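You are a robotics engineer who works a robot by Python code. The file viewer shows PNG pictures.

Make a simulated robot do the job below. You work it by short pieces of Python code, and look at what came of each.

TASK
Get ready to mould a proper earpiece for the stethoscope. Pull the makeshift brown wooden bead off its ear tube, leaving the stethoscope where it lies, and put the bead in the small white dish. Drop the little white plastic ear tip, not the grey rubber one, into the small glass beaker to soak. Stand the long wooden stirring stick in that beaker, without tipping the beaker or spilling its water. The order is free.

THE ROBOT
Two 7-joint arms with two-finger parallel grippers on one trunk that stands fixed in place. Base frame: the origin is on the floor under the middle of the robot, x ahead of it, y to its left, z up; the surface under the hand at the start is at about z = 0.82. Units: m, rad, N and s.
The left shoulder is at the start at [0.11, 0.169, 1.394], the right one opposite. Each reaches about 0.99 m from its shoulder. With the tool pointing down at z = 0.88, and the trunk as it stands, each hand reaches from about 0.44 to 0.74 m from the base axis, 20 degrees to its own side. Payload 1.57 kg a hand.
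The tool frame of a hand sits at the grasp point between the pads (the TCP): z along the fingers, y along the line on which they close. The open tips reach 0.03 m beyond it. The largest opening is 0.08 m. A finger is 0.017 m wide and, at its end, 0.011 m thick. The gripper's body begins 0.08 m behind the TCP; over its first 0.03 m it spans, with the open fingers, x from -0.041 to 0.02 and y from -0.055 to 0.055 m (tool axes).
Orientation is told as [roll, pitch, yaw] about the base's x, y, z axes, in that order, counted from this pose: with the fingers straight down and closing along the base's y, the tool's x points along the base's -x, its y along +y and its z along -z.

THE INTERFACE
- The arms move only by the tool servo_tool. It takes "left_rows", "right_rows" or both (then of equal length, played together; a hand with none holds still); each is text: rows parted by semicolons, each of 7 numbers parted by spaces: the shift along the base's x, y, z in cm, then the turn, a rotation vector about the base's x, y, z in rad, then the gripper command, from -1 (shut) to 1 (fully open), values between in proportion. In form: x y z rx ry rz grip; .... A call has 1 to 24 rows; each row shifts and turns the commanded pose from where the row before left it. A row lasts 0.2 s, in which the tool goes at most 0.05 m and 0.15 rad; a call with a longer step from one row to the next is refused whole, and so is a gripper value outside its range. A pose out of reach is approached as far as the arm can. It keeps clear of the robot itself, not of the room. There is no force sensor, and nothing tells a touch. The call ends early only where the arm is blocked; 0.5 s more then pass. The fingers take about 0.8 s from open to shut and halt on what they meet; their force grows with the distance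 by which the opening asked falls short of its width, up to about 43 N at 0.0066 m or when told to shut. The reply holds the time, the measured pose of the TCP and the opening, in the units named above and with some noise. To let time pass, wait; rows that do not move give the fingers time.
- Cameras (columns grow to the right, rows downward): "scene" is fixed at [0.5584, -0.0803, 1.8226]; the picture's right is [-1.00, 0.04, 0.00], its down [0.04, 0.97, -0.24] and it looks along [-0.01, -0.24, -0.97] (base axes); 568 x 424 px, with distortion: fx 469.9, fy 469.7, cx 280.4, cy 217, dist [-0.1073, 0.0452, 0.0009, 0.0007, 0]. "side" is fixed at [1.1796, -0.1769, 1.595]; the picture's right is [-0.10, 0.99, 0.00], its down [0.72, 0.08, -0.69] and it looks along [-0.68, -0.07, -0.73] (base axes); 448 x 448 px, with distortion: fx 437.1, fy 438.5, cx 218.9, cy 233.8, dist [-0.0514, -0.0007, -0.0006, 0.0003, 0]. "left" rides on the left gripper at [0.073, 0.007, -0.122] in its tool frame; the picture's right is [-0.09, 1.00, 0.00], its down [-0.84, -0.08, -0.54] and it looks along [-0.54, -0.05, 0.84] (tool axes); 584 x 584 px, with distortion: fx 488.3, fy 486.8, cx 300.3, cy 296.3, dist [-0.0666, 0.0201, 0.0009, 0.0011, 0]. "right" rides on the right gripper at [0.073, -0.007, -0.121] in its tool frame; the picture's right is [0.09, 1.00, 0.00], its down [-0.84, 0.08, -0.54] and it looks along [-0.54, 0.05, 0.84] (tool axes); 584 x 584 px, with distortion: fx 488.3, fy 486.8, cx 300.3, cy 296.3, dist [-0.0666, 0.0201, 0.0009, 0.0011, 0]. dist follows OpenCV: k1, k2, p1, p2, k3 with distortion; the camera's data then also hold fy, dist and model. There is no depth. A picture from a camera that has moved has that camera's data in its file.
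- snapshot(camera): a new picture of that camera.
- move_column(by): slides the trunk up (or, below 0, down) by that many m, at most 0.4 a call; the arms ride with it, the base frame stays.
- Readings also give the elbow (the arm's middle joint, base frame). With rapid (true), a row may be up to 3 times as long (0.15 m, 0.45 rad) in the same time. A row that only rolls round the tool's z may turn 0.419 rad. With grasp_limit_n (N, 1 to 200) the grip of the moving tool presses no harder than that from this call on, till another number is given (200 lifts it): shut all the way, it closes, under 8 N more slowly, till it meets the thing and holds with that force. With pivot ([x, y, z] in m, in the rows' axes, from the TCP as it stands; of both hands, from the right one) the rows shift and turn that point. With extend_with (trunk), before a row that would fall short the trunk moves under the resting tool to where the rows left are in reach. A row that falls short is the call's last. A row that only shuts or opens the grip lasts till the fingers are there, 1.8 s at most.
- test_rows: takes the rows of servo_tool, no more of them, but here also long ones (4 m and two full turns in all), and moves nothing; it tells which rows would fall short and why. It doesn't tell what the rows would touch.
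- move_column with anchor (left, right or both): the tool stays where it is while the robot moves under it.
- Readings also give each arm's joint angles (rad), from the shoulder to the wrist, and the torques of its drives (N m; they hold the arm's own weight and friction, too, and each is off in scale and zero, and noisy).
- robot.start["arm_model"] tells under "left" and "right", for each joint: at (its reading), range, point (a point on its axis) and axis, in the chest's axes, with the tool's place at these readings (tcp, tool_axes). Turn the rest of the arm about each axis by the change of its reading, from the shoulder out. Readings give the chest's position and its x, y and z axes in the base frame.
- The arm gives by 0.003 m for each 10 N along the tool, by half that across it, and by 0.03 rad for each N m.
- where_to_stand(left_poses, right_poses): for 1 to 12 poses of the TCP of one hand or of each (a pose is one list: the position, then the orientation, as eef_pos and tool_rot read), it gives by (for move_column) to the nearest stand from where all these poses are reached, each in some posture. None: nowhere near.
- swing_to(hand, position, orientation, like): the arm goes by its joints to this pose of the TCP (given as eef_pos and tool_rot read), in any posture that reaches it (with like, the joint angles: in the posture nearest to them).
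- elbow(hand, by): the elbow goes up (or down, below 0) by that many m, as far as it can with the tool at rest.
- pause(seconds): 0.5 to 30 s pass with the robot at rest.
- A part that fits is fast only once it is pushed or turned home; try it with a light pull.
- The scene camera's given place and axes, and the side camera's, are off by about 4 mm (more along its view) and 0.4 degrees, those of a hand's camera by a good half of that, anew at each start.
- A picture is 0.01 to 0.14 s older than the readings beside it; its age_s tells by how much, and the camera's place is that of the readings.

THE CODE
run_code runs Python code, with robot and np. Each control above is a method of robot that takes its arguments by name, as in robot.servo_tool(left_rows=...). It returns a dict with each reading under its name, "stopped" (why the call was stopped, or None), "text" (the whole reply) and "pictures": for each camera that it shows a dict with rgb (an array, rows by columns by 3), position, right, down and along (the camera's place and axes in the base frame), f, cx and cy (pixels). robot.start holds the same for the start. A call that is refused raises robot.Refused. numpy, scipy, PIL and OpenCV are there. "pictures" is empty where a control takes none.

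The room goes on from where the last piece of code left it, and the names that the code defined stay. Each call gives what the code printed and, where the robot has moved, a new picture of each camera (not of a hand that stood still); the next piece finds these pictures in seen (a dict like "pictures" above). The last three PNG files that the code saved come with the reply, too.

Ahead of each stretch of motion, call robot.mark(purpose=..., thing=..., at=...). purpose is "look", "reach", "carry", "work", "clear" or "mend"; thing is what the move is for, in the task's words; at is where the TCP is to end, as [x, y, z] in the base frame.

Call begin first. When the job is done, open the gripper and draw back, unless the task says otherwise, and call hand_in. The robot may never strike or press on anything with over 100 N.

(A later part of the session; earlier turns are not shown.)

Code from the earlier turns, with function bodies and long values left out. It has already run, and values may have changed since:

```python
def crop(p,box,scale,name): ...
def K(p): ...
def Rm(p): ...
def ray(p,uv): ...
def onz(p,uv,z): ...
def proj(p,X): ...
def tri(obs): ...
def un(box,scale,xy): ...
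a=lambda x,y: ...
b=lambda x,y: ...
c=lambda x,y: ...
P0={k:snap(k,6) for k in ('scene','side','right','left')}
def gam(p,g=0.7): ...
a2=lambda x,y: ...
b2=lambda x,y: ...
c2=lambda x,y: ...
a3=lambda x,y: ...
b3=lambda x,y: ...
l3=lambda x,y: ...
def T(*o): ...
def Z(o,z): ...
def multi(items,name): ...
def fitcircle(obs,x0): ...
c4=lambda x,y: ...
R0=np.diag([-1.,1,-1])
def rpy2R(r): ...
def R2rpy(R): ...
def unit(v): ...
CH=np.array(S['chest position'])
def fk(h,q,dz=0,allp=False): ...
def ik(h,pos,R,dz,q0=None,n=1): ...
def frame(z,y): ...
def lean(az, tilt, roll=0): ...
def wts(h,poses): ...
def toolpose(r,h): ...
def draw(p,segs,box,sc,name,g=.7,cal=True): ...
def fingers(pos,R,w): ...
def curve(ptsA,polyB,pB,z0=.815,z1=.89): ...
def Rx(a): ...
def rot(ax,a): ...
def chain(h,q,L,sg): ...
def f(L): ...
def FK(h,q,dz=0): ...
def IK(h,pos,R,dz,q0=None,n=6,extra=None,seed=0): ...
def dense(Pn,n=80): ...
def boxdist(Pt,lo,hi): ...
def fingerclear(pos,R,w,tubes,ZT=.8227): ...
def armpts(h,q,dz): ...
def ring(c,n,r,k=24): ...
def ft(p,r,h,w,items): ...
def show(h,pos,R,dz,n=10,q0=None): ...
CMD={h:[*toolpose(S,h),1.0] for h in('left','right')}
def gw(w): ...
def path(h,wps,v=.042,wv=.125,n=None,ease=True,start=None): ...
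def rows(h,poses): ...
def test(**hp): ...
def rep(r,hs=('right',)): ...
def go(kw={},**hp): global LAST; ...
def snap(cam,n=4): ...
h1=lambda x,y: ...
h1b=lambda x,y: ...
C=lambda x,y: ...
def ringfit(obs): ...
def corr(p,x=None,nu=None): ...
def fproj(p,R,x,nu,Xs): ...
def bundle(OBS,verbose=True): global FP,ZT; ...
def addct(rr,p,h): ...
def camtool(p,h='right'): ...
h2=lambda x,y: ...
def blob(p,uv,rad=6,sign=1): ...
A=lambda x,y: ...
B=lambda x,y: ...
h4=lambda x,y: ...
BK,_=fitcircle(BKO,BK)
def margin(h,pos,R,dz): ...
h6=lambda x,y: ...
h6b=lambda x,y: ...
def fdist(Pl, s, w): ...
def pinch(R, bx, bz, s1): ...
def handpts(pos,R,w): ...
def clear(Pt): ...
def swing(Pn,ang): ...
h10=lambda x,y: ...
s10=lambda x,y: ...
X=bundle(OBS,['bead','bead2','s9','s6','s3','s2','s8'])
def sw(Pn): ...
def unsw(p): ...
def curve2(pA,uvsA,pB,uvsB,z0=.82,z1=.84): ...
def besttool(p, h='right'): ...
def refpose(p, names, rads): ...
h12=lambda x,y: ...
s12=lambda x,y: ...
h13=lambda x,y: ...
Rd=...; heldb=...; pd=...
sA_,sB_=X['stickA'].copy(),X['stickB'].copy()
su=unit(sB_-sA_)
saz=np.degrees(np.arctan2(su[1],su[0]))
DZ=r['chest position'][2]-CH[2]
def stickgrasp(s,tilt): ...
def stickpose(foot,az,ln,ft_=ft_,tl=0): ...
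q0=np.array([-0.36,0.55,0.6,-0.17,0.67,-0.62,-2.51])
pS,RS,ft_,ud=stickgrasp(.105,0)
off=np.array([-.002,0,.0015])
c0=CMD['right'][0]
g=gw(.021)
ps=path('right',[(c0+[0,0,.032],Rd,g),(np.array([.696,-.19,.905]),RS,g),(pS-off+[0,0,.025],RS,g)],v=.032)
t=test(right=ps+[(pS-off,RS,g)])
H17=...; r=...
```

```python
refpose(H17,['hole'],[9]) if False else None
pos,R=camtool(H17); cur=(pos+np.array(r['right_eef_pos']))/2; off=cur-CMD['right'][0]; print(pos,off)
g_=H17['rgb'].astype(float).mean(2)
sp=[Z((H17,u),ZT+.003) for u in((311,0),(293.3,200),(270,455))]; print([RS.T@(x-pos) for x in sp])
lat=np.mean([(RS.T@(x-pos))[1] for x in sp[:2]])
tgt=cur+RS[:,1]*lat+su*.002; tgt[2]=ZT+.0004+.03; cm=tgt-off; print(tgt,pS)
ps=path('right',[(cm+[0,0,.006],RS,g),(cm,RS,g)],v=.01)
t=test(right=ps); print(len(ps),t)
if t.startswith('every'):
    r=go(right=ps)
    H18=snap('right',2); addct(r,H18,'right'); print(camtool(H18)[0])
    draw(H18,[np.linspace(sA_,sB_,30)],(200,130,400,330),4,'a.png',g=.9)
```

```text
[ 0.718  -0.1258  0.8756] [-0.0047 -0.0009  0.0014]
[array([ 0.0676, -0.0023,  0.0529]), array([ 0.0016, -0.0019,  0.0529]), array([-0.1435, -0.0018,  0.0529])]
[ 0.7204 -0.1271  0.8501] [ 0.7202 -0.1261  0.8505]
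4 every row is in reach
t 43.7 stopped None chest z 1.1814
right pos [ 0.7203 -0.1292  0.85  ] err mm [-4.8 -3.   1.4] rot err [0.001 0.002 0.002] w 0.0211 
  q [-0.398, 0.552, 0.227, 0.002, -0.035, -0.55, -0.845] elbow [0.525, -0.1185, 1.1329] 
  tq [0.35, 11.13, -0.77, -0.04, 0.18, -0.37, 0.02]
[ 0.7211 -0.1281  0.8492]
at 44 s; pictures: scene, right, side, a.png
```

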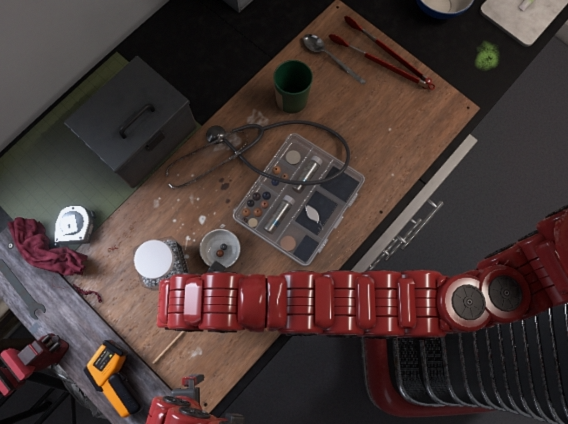

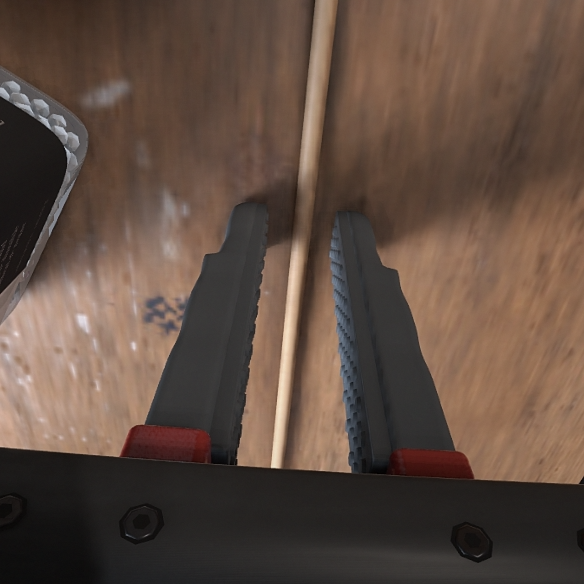

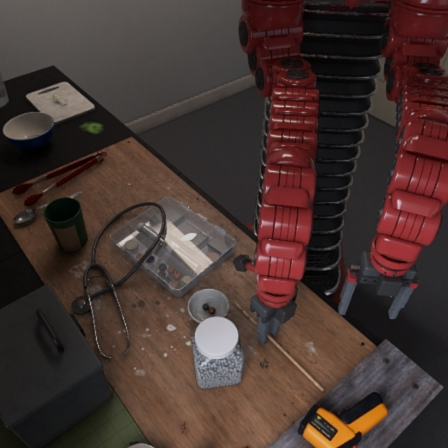

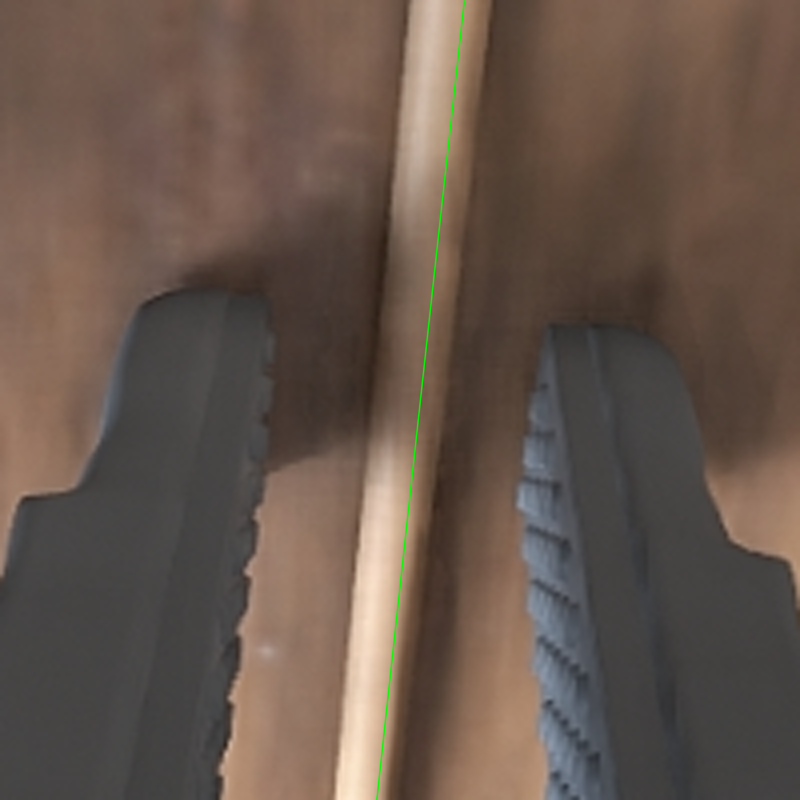

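```python
c0=CMD['right'][0]+[0,0,.0006]
r=go({'grasp_limit_n':20},right=[(c0,RS,-1.)])
H19=snap('right',2); addct(r,H19,'right'); gp=(camtool(H19)[0]+camtool(H18)[0]+np.array(r['right_eef_pos']))/3
ft_=RS.T@(sA_-gp); ft_[1]=0; print('foot in tool',ft_)
if .003<r['right_grip_width']<.008:
    e=np.array([0,1.,0]); c_=np.r_[BK[:2],0]
    pF,RF=stickpose(c_-e*.014+[0,0,.826],90,25,ft_)
    robot.mark(purpose='carry',thing='wooden stirring stick',at=[float(x) for x in pF])
    r=robot.move_column(by=.175); LAST=r
    for h in CMD: CMD[h][0]=CMD[h][0]+[0,0,.175]
    rep(r,('right','left'))
```

```text
t 44.9 stopped None chest z 1.1813
right pos [ 0.7209 -0.1297  0.8505] err mm [-4.2 -3.5  1.3] rot err [-0.001  0.004 -0.   ] w 0.0046 
  q [-0.387, 0.55, 0.218, 0.003, -0.035, -0.552, -0.84] elbow [0.525, -0.1185, 1.1329] 
  tq [0.2, 13.62, -0.68, 1.26, 0.19, -0.12, 0.07]
foot in tool [0.1038 0.     0.0269]
t 47.6 stopped None chest z 1.3594
right pos [ 0.7223 -0.1289  1.0237] err mm [-2.8 -2.7 -0.5] rot err [-0.     0.006 -0.   ] w 0.0047 
  q [-0.374, 0.548, 0.209, 0.002, -0.031, -0.55, -0.833] elbow [0.5239, -0.1201, 1.3118] 
  tq [-0.05, 17.0, -0.04, 3.46, -0.02, 0.11, 0.0]
left pos [0.7127 0.0434 1.1231] err mm [ 0.7  0.8 -1.5] rot err [ 0.     0.002 -0.   ] w 0.0798 
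  q [0.009, 0.602, -0.145, 0.016, 0.068, -0.62, 0.291] elbow [0.523, 0.0994, 1.3762] 
  tq [1.25, 15.36, -1.23, 5.59, 0.16, -0.11, -0.2]
at 48 s; pictures: scene, right, left, side
```

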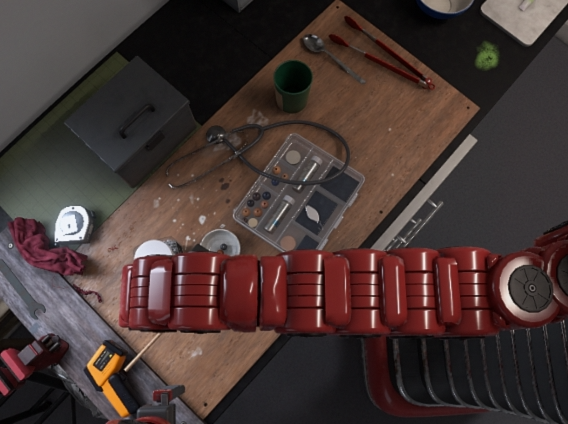

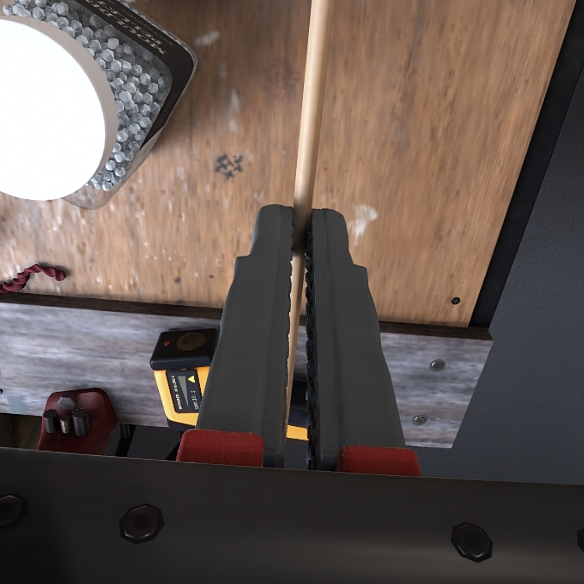

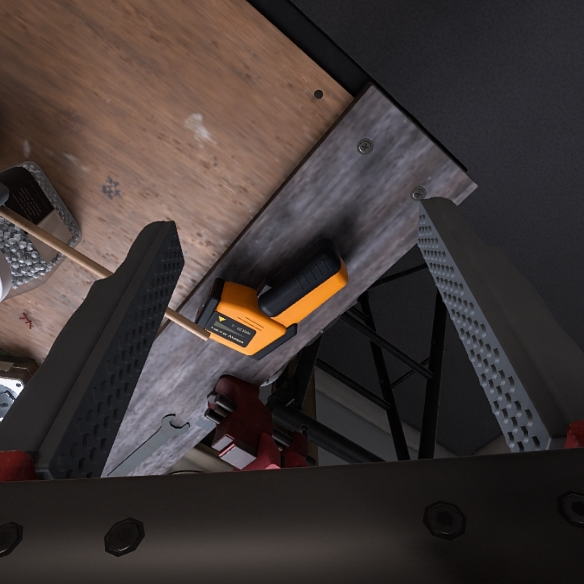

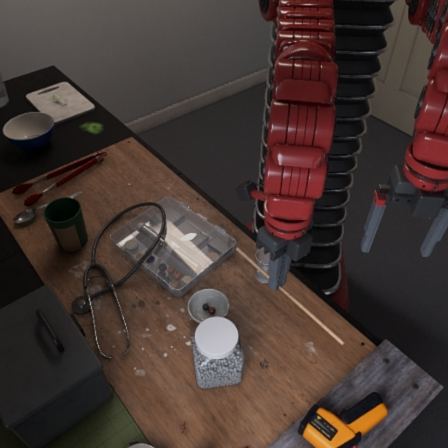

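```python
Lp=np.array(r['left_eef_pos']); Lh=np.vstack([handpts(Lp,R0,.08)]+[Lp+[0,s*.046,z] for s in(1,-1) for z in np.arange(-.03,.09,.01)])
def stickpts(p,R): return p+(ft_+np.linspace(0,.25,26)[:,None]*[-1,0,0])@R.T
off=np.array([-.002,-.001,.001])
pI,RI=stickpose(c_+e*.012+[0,0,.903],90,20,ft_)
def grip(pt,az,tilt):
    R=lean(az,tilt); return (np.array(pt)-R[:,2]*.027-off,R,-1.)
for mid in([([.665,-.135,1.003],58,32)],[([.675,-.14,1.003],55,30),([.61,-.12,1.005],76,55)]):
    ps=path('right',[grip(*m) for m in mid]+[(pI-off,RI,-1.)],v=.035,wv=.12)
    sp=[stickpts(p_+off,R_) for p_,R_,_ in ps]
    print(len(ps),'left gap',min(np.linalg.norm(s_[:,None]-Lh[None],axis=2).min() for s_ in sp).round(3),'foot z',np.round([s_[0,2] for s_ in sp],3),np.min([clear(np.vstack([handpts(p_+off,R_,.005),stickpts(p_+off,R_)])) for p_,R_,_ in ps],0))
    pM,RM=stickpose(c_-e*.012+[0,0,.829],90,20,ft_)
    print(test(right=ps+[((pI+pM)/2-off,RI,-1.),(pM-off,RM,-1.),(pF-off,RF,-1.)]))
print(handpts(pM,RM,.005)[:,2].min())
```

```text
14 left gap 0.022 foot z [0.993 0.983 0.973 0.963 0.954 0.947 0.94  0.933 0.927 0.92  0.914 0.909 0.905 0.903] [0.269 0.076 0.012 0.096 0.083]
every row is in reach
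14 left gap 0.027 foot z [0.993 0.983 0.973 0.963 0.954 0.946 0.939 0.933 0.926 0.921 0.915 0.909 0.905 0.903] [0.267 0.075 0.012 0.093 0.083]
every row is in reach
0.8861514631337942
at 48 s; pictures: scene, side
```

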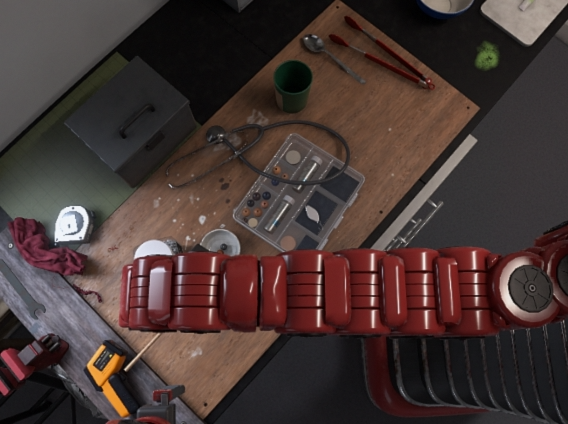

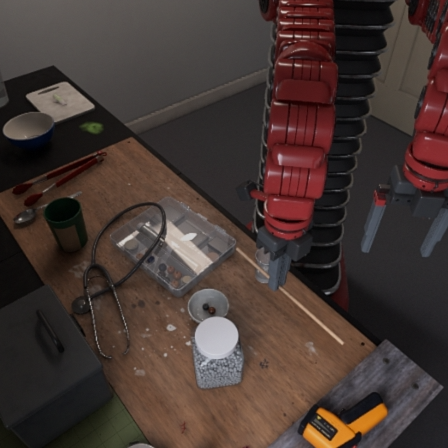

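```python
opts=[]
for mid in([([.67,-.165,.99],56,26),([.605,-.145,1.0],76,52)],[([.665,-.17,.985],58,25),([.60,-.14,1.0],78,52)],[([.66,-.16,.985],60,24),([.595,-.13,1.0],80,50)]):
    ps=path('right',[grip(*m) for m in mid]+[(pI-off,RI,-1.)],v=.035,wv=.12)
    sp=[stickpts(p_+off,R_) for p_,R_,_ in ps]; gap=min(np.linalg.norm(s_[:,None]-Lh[None],axis=2).min() for s_ in sp)
    t=test(right=ps+[((pI+pM)/2-off,RI,-1.),(pM-off,RM,-1.),(pF-off,RF,-1.)]); cl=np.min([clear(np.vstack([handpts(p_+off,R_,.005),stickpts(p_+off,R_)])) for p_,R_,_ in ps],0)
    print(len(ps),'left gap',gap.round(3),cl,t)
    if t.startswith('every') and cl[2]>.01: opts.append((gap,ps))
if opts and max(o_[0] for o_ in opts)>.045:
    ps=max(opts,key=lambda o_:o_[0])[1]
    r=go(right=ps)
    H20=snap('right',2); addct(r,H20,'right'); pos,R=camtool(H20); pos=(pos+np.array(r['right_eef_pos']))/2
    S20=snap('side',6); C20=snap('scene',6); sp=stickpts(pos,R); print('foot',sp[0])
    rings=[(ring(BK[:3],[0,0,1.],BK[3],48),(255,255,0))]
    draw(S20,[sp[:1],sp[-1:]]+rings,(220,130,340,300),7,'a.png',g=.7); draw(C20,[sp[:1],sp[-1:]]+rings,(230,250,330,400),7,'b.png',g=.7)
```

```text
14 left gap 0.049 [0.257 0.07  0.012 0.085 0.083] every row is in reach
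14 left gap 0.052 [0.26  0.068 0.012 0.085 0.083] every row is in reach
14 left gap 0.047 [0.267 0.071 0.012 0.089 0.083] every row is in reach
t 52.2 stopped None chest z 1.3594
right pos [ 0.5631 -0.1209  1.0116] err mm [-3.6 -3.6  2.8] rot err [ 0.     0.003 -0.003] w 0.0047 
  q [0.122, 0.218, 0.297, 0.262, 1.747, -0.674, -1.513] elbow [0.3678, -0.3317, 1.0793] 
  tq [-0.28, 12.82, 2.17, 2.52, 1.91, 0.0, -0.03]
foot [ 0.5629 -0.1303  0.9043]
at 52 s; pictures: scene, right, side, a.png, b.png
```

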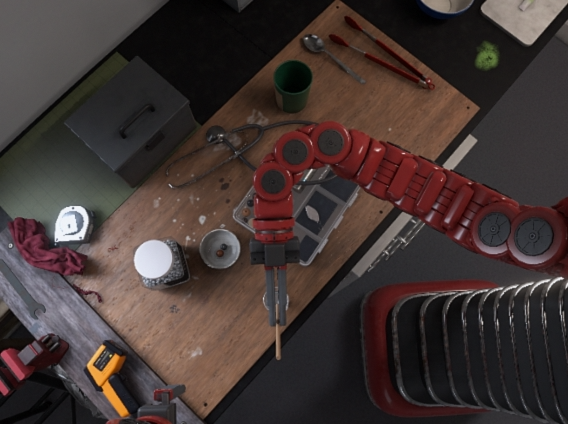

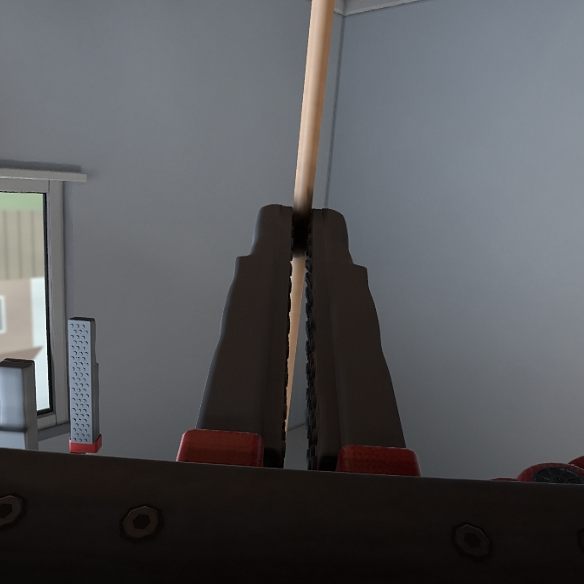

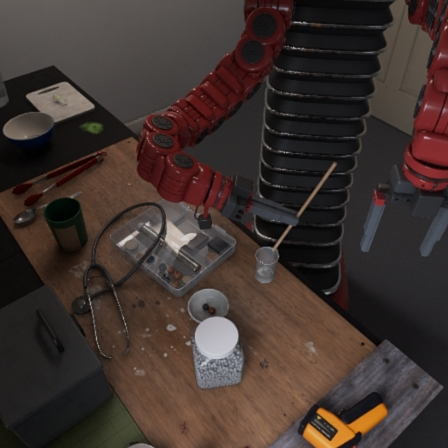

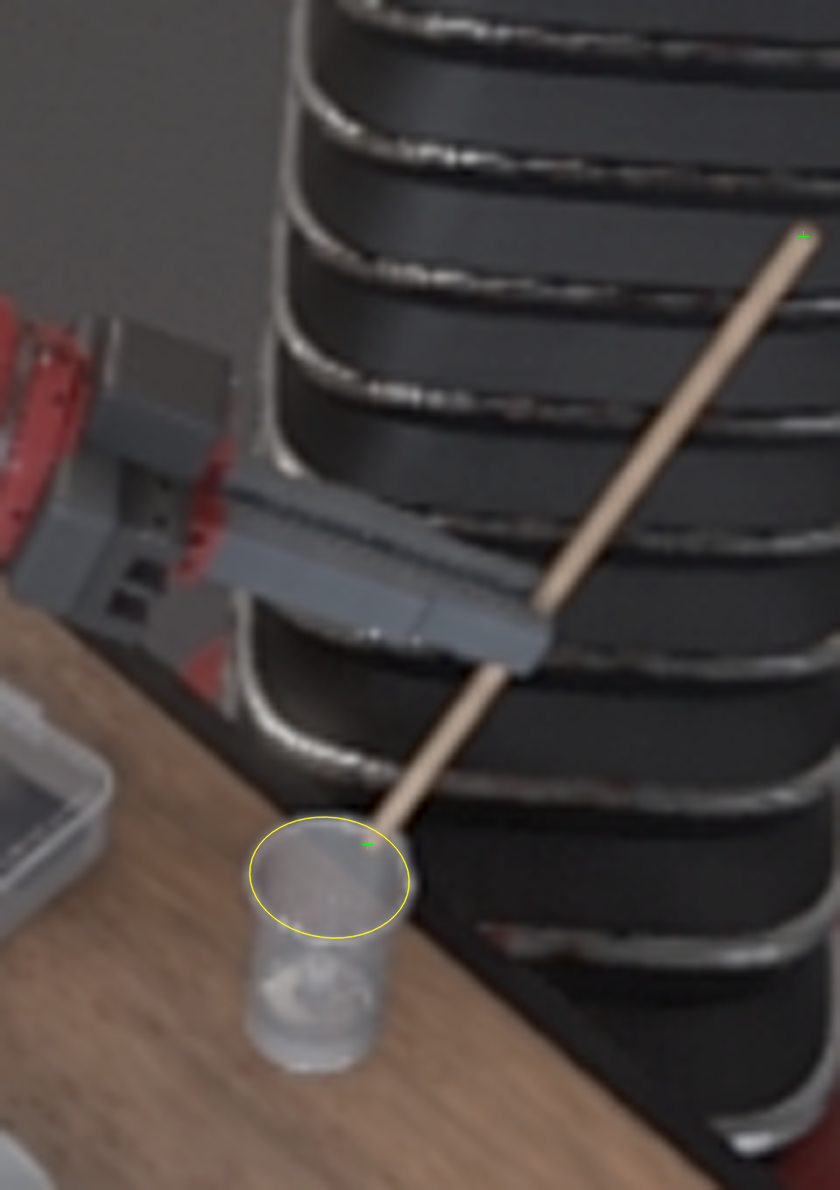

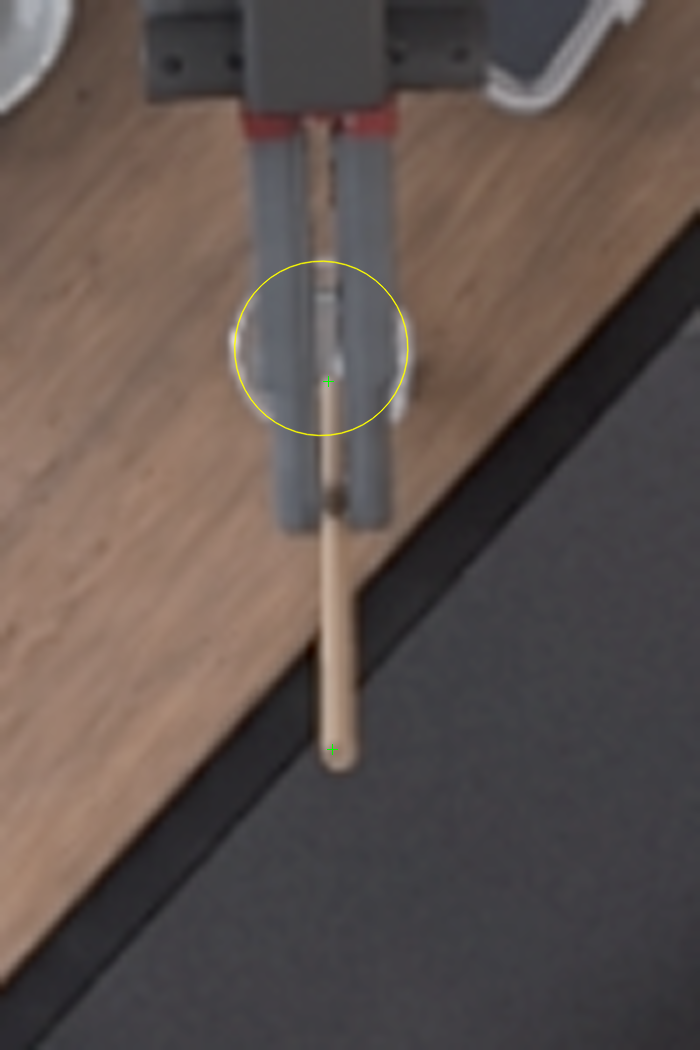

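```python
off=pos-CMD['right'][0]; print(off)
c2_=c_+[.002,0,0]
W=[stickpose(c2_+e*.004+[0,0,.885],90,20,ft_),stickpose(c2_-e*.008+[0,0,.845],90,21,ft_),stickpose(c2_-e*.0125+[0,0,.8265],90,23.5,ft_)]
ps=path('right',[(p_-off,R_,-1.) for p_,R_ in W],v=.014)
t=test(right=ps); print(len(ps),t)
if t.startswith('every'):
    r=go(right=ps)
    H21=snap('right',1); addct(r,H21,'right'); pos,R=camtool(H21); pos=(pos+np.array(r['right_eef_pos']))/2
    S21=snap('side',6); C21=snap('scene',6); sp=stickpts(pos,R); print('foot',sp[0],sp[0]-c_,'at rim',[np.interp(.89,sp[:,2],sp[:,k])-c_[k] for k in(0,1)])
    draw(S21,[sp[:1],sp[-1:]]+rings,(230,200,320,300),10,'a.png',g=.7); draw(C21,[sp[:1],sp[-1:]]+rings,(240,260,320,360),9,'b.png',g=.7)
```

```text
[-0.0034 -0.0026  0.0022]
8 every row is in reach
t 54.2 stopped None chest z 1.3593
right pos [ 0.5656 -0.1386  0.9311] err mm [-4.5 -4.9  0.9] rot err [0.002 0.005 0.   ] w 0.0047 
  q [0.091, 0.236, 0.281, 0.185, 1.515, -0.668, -1.819] elbow [0.3742, -0.3254, 1.0682] 
  tq [-0.17, 12.72, 2.84, 2.04, 1.85, -0.22, 0.06]
foot [ 0.5657 -0.154   0.825 ] [ 0.001  -0.0134  0.825 ] at rim [np.float64(0.0012925544191737526), np.float64(0.014680008880024492)]
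at 54 s; pictures: scene, right, side, a.png, b.png
```

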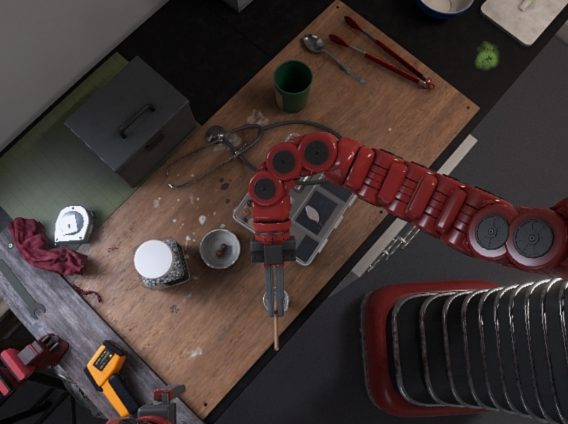

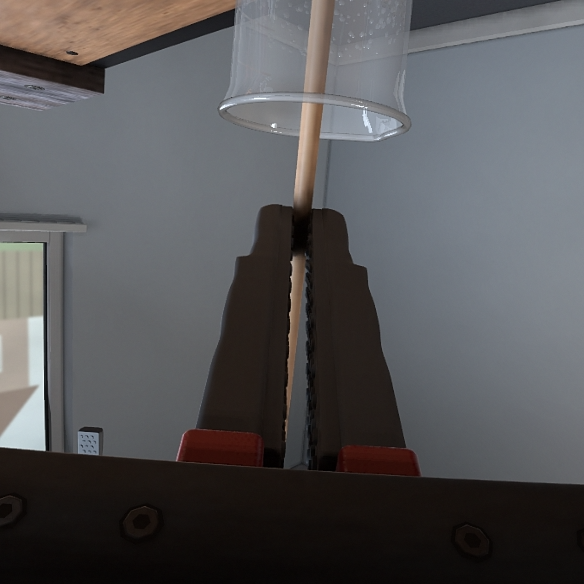

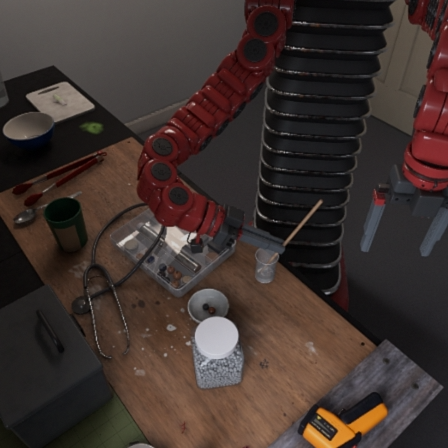

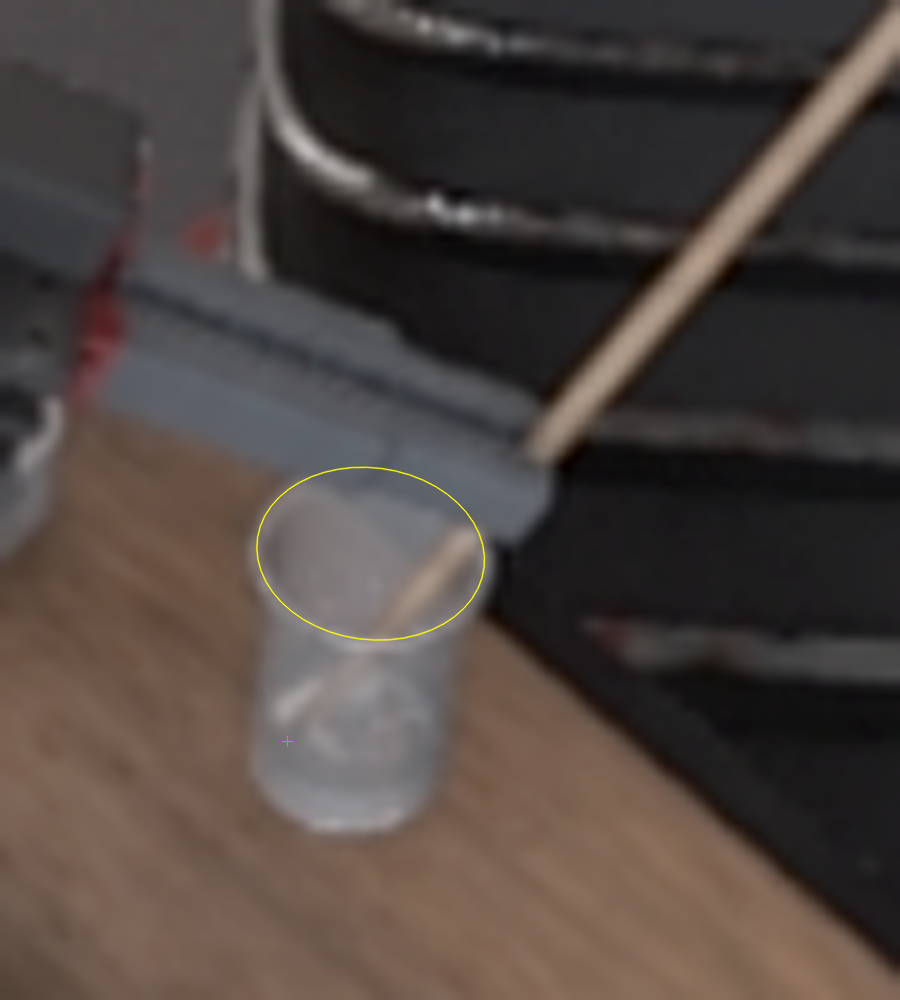

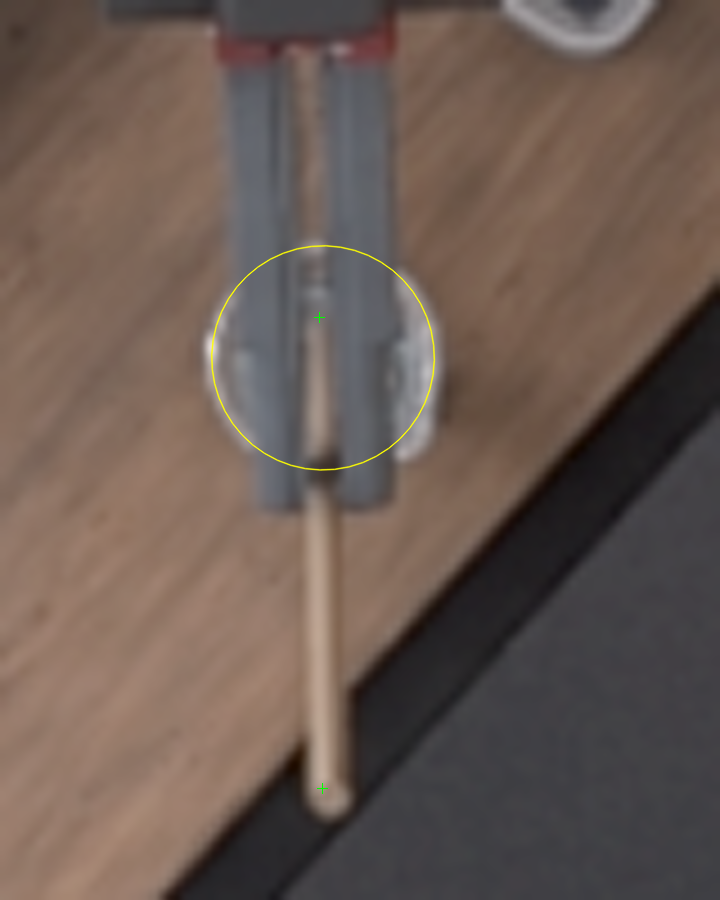

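```python
c0,Rc,_=CMD['right']
end=c0-Rc[:,2]*.065+[.02,0,.06]
ps=[(c0,Rc,gw(.025)),(c0,Rc,gw(.025))]
ps+=path('right',[(c0-Rc[:,2]*.025+[0,0,.012],Rc,gw(.04)),(end,Rc,1.)],v=.03,start=ps[-1])
t=test(right=ps); print(len(ps),t)
if t.startswith('every'):
    robot.mark(purpose='clear',thing='wooden stirring stick',at=[float(x) for x in end])
    r=go(right=ps)
    S22=snap('side',6); C22=snap('scene',6)
    multi([(gam(P0['scene']),(140,100,380,400),3),(gam(C22),(140,100,380,400),3)],'a.png')
    multi([(gam(P0['side']),(50,170,340,400),2.5),(gam(S22),(50,170,340,400),2.5)],'b.png')
    multi([(gam(C22),(250,275,305,365),9),(gam(S22),(235,220,305,295),10)],'c.png')
```

```text
8 right hand would fall short: row 4, 5, 6, 7, 8 (row 4: joint 6 at its end (1 is at the shoulder); short by 0.003 m and 0.0 rad; another posture of the arm reaches the last pose; with extend_with the robot looks for a place from which the rows are in reach)
at 54 s; pictures: scene, side
```

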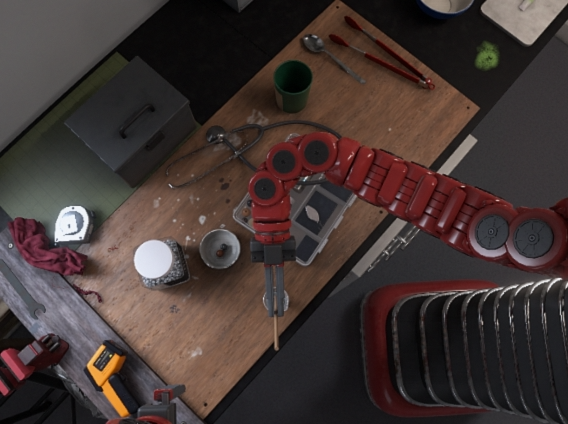

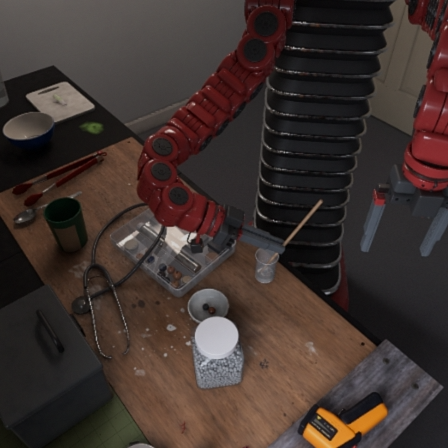

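```python
done=False
for mid,Rm_,end,Re in[(c0+[0,-.015,.025],lean(85,66),c0+[-.01,-.055,.095],lean(70,62)),(c0+[0,-.012,.03],lean(84,66),c0+[-.02,-.04,.11],lean(68,64)),(c0+[0,-.008,.03],lean(86,66),c0+[-.02,-.02,.12],lean(75,66))]:
    ps=[(c0,Rc,gw(.025)),(c0,Rc,gw(.025))]
    ps+=path('right',[(mid,Rm_,gw(.04)),(end,Re,1.)],v=.03,start=ps[-1])
    t=test(right=ps); print(len(ps),t,np.min([clear(handpts(p_+off,R_,(g_+1)*.04)) for p_,R_,g_ in ps],0))
    if t.startswith('every'):
        robot.mark(purpose='clear',thing='wooden stirring stick',at=[float(x) for x in end])
        r=go(right=ps)
        S22=snap('side',6); C22=snap('scene',6)
        multi([(gam(P0['scene']),(140,100,380,400),3),(gam(C22),(140,100,380,400),3)],'a.png')
        multi([(gam(P0['side']),(50,170,340,400),2.5),(gam(S22),(50,170,340,400),2.5)],'b.png')
        multi([(gam(C22),(250,275,305,365),9),(gam(S22),(235,220,305,295),10)],'c.png')
        break
```

```text
8 every row is in reach [0.244 0.118 0.022 0.058 0.071]
t 57.1 stopped None chest z 1.3619
right pos [ 0.5558 -0.1923  1.0264] err mm [-4.3 -3.6  1.2] rot err [-0.001  0.001  0.001] w 0.0796 
  q [0.257, 0.152, 0.426, 0.37, 1.927, -0.579, -1.215] elbow [0.2899, -0.3799, 1.0932] 
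  tq [0.27, 11.15, 2.95, 1.84, 1.76, 0.29, 0.04]
at 57 s; pictures: scene, right, side, a.png, b.png, c.png
```

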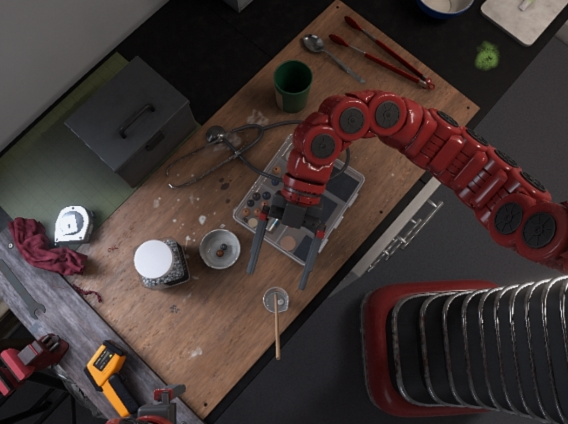

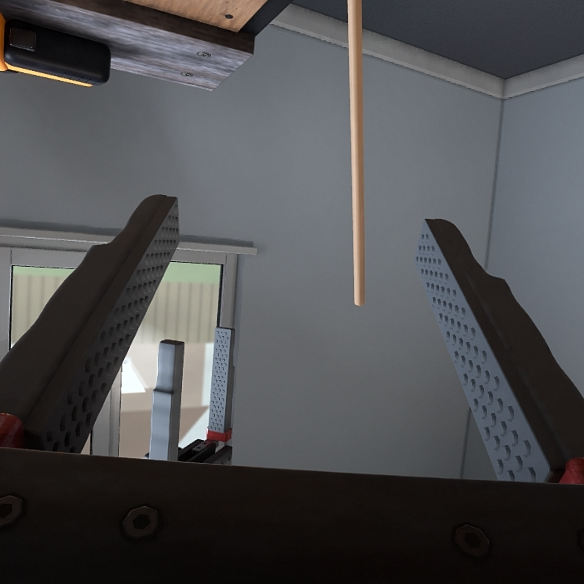

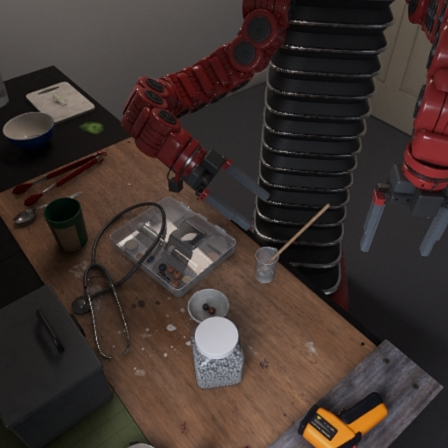

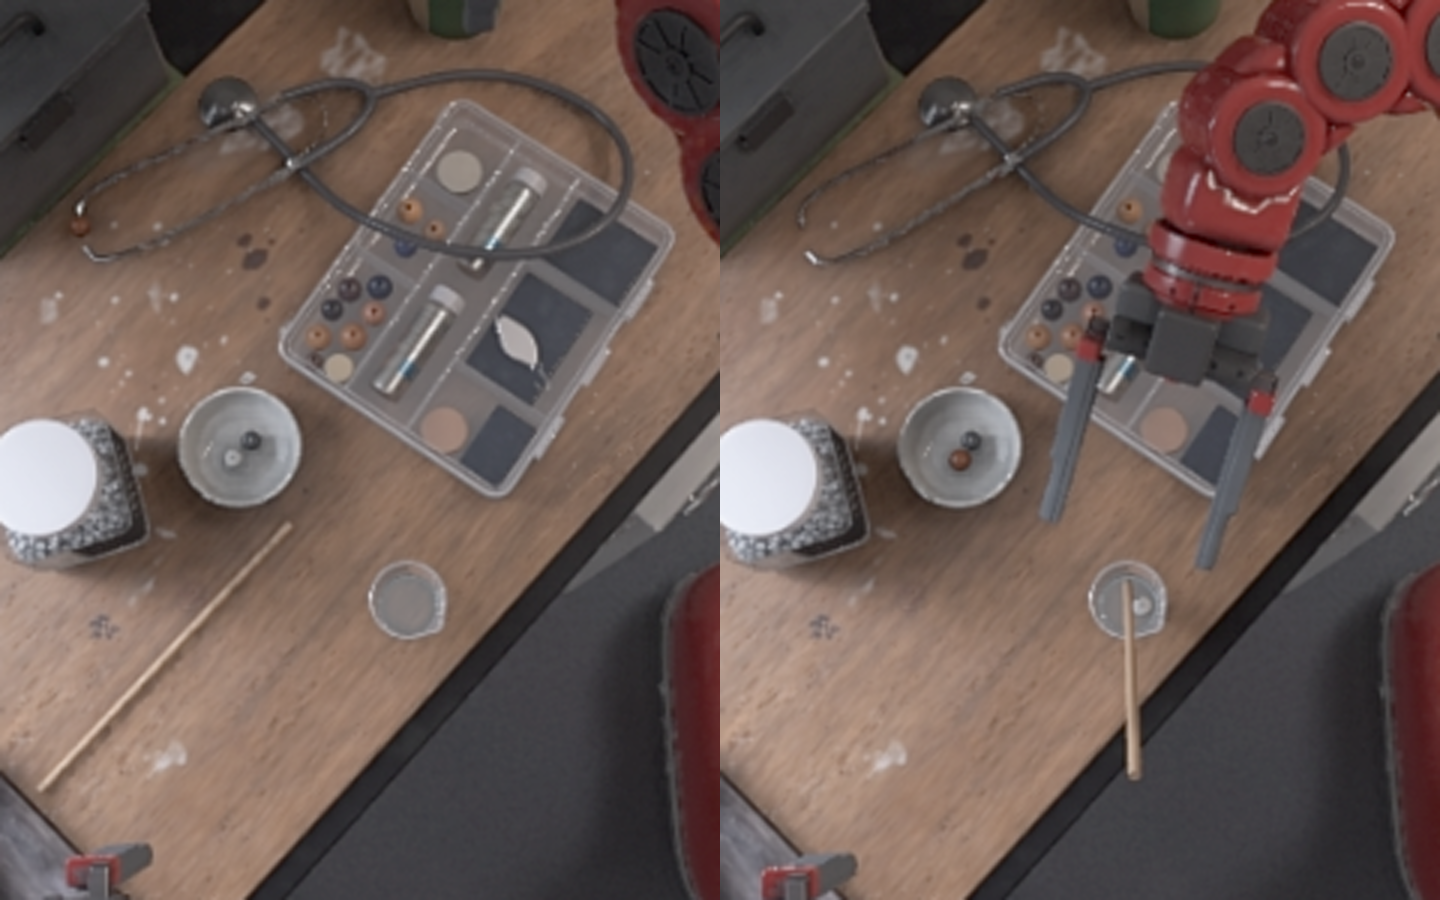

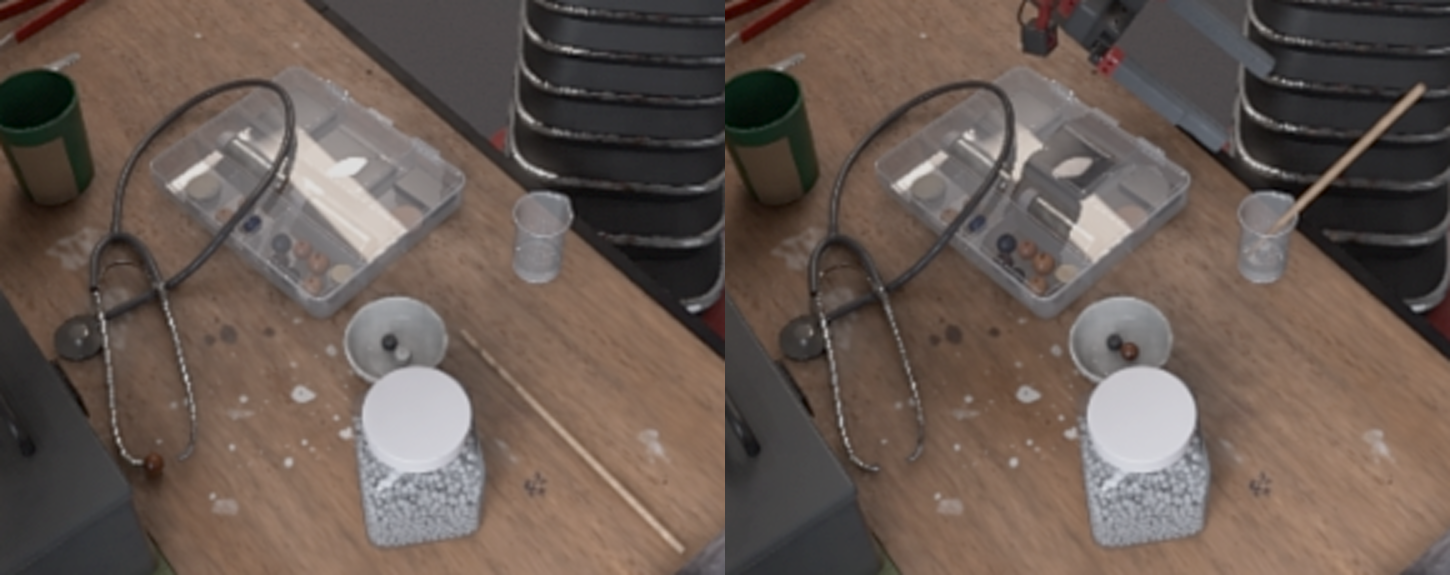

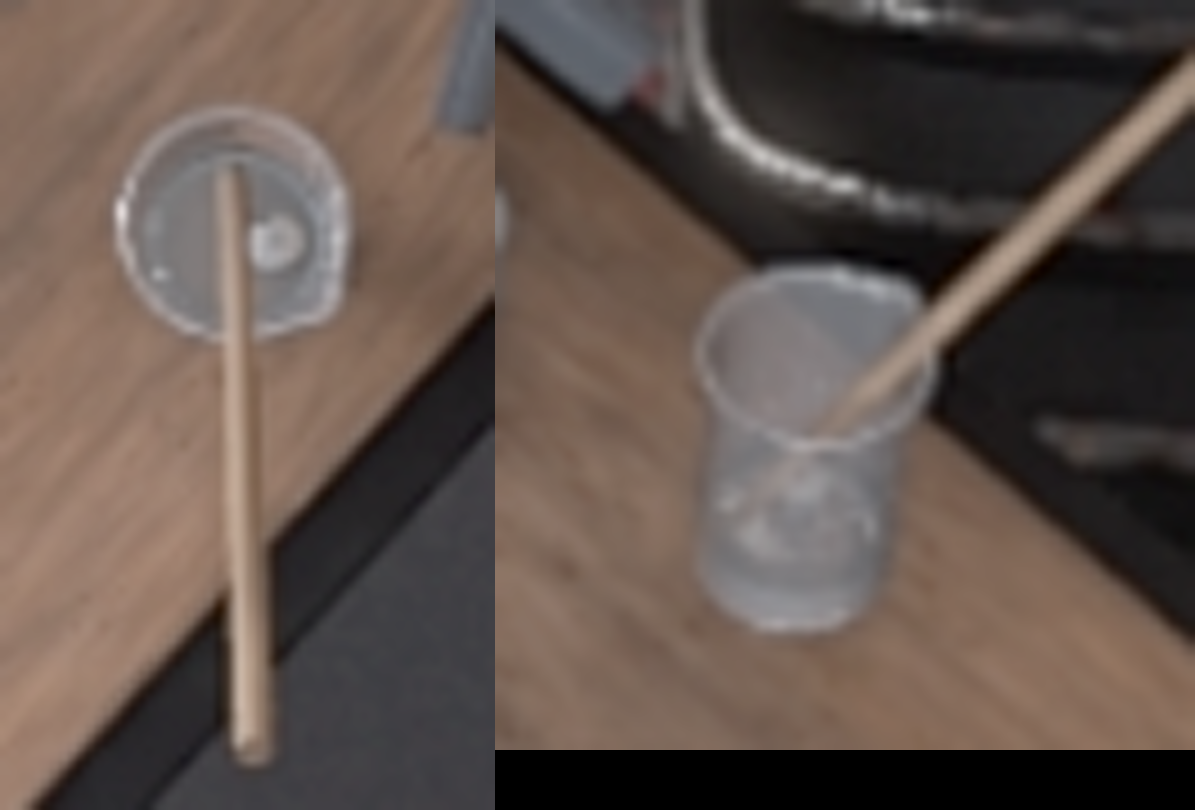

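```python
r=robot.pause(seconds=2)
S23=snap('side',6); C23=snap('scene',6)
print('max change',np.abs(S23['rgb'].astype(int)-S22['rgb'])[195:290,250:340].max(),np.abs(C23['rgb'].astype(int)-C22['rgb'])[280:365,255:300].max())
top=T((C23,un((250,275),9,(252,750))),(S23,un((50,170),2.5,(1422-725,88))))[0]
foot=Z((C23,un((250,275),9,(228,172))),.824); print(top,foot,np.linalg.norm(top-foot),'lean',np.degrees(np.arccos(unit(top-foot)[2])))
u=lambda p,x,y:(p,un((140,100),3,(x,y)))
for n,a_,b_ in(('Y',(372,94),(1087-720,85)),('bare bend',(97,259),(819-720,262)),('chest piece',(228,104),(948-720,104))):
    print(n,np.linalg.norm(Z(u(P0['scene'],*a_),.826)-Z(u(C23,*b_),.826)))
```

```text
max change 40 5
[ 0.564  -0.0373  1.0435] [ 0.5657 -0.1564  0.824 ] 0.24980383154874938 lean 28.492830896538994
Y 0.008422232767585129
bare bend 0.0028498262652776377
chest piece 0.0
at 59 s; pictures: scene, side
```

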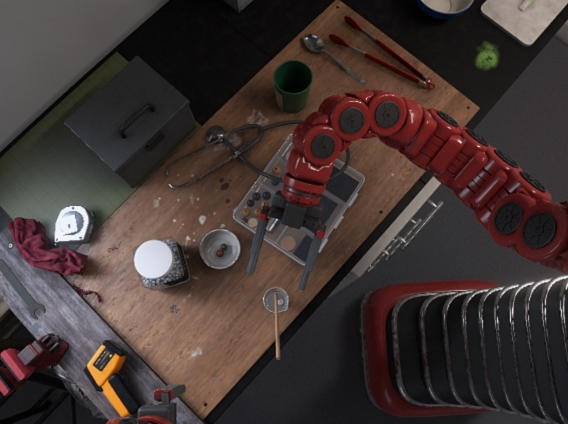

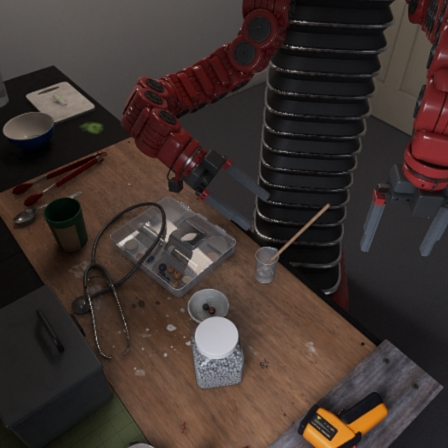

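```python
d=np.abs(S23['rgb'].astype(int)-S22['rgb']).max(2); ys,xs=np.nonzero(d[195:290,250:340]>12); print(list(zip((xs+250).tolist(),(ys+195).tolist()))[:60],len(xs))
multi([(gam(S22),(235,190,340,295),6),(gam(S23),(235,190,340,295),6)],'a.png')
```

```text
[(275, 203), (265, 217), (266, 217), (271, 218), (271, 219), (272, 219), (273, 219), (271, 239), (273, 240), (274, 240), (275, 240)] 11
at 59 s; pictures: a.png
```

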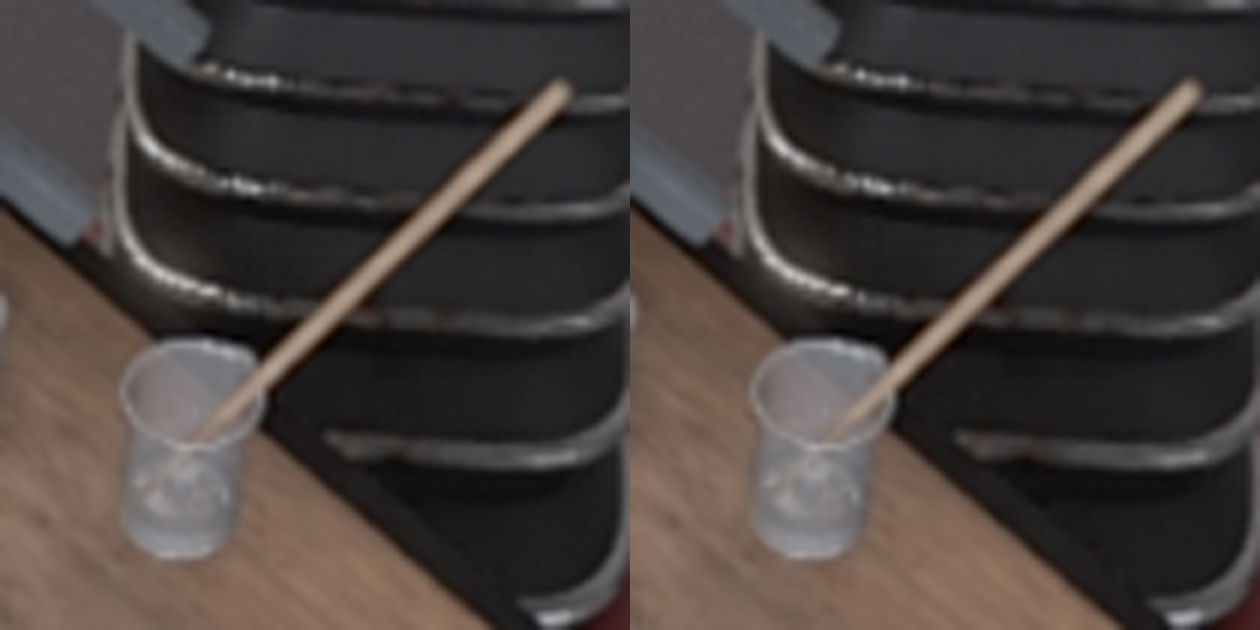

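Request:
hand_in()

```text
Handed in.
```

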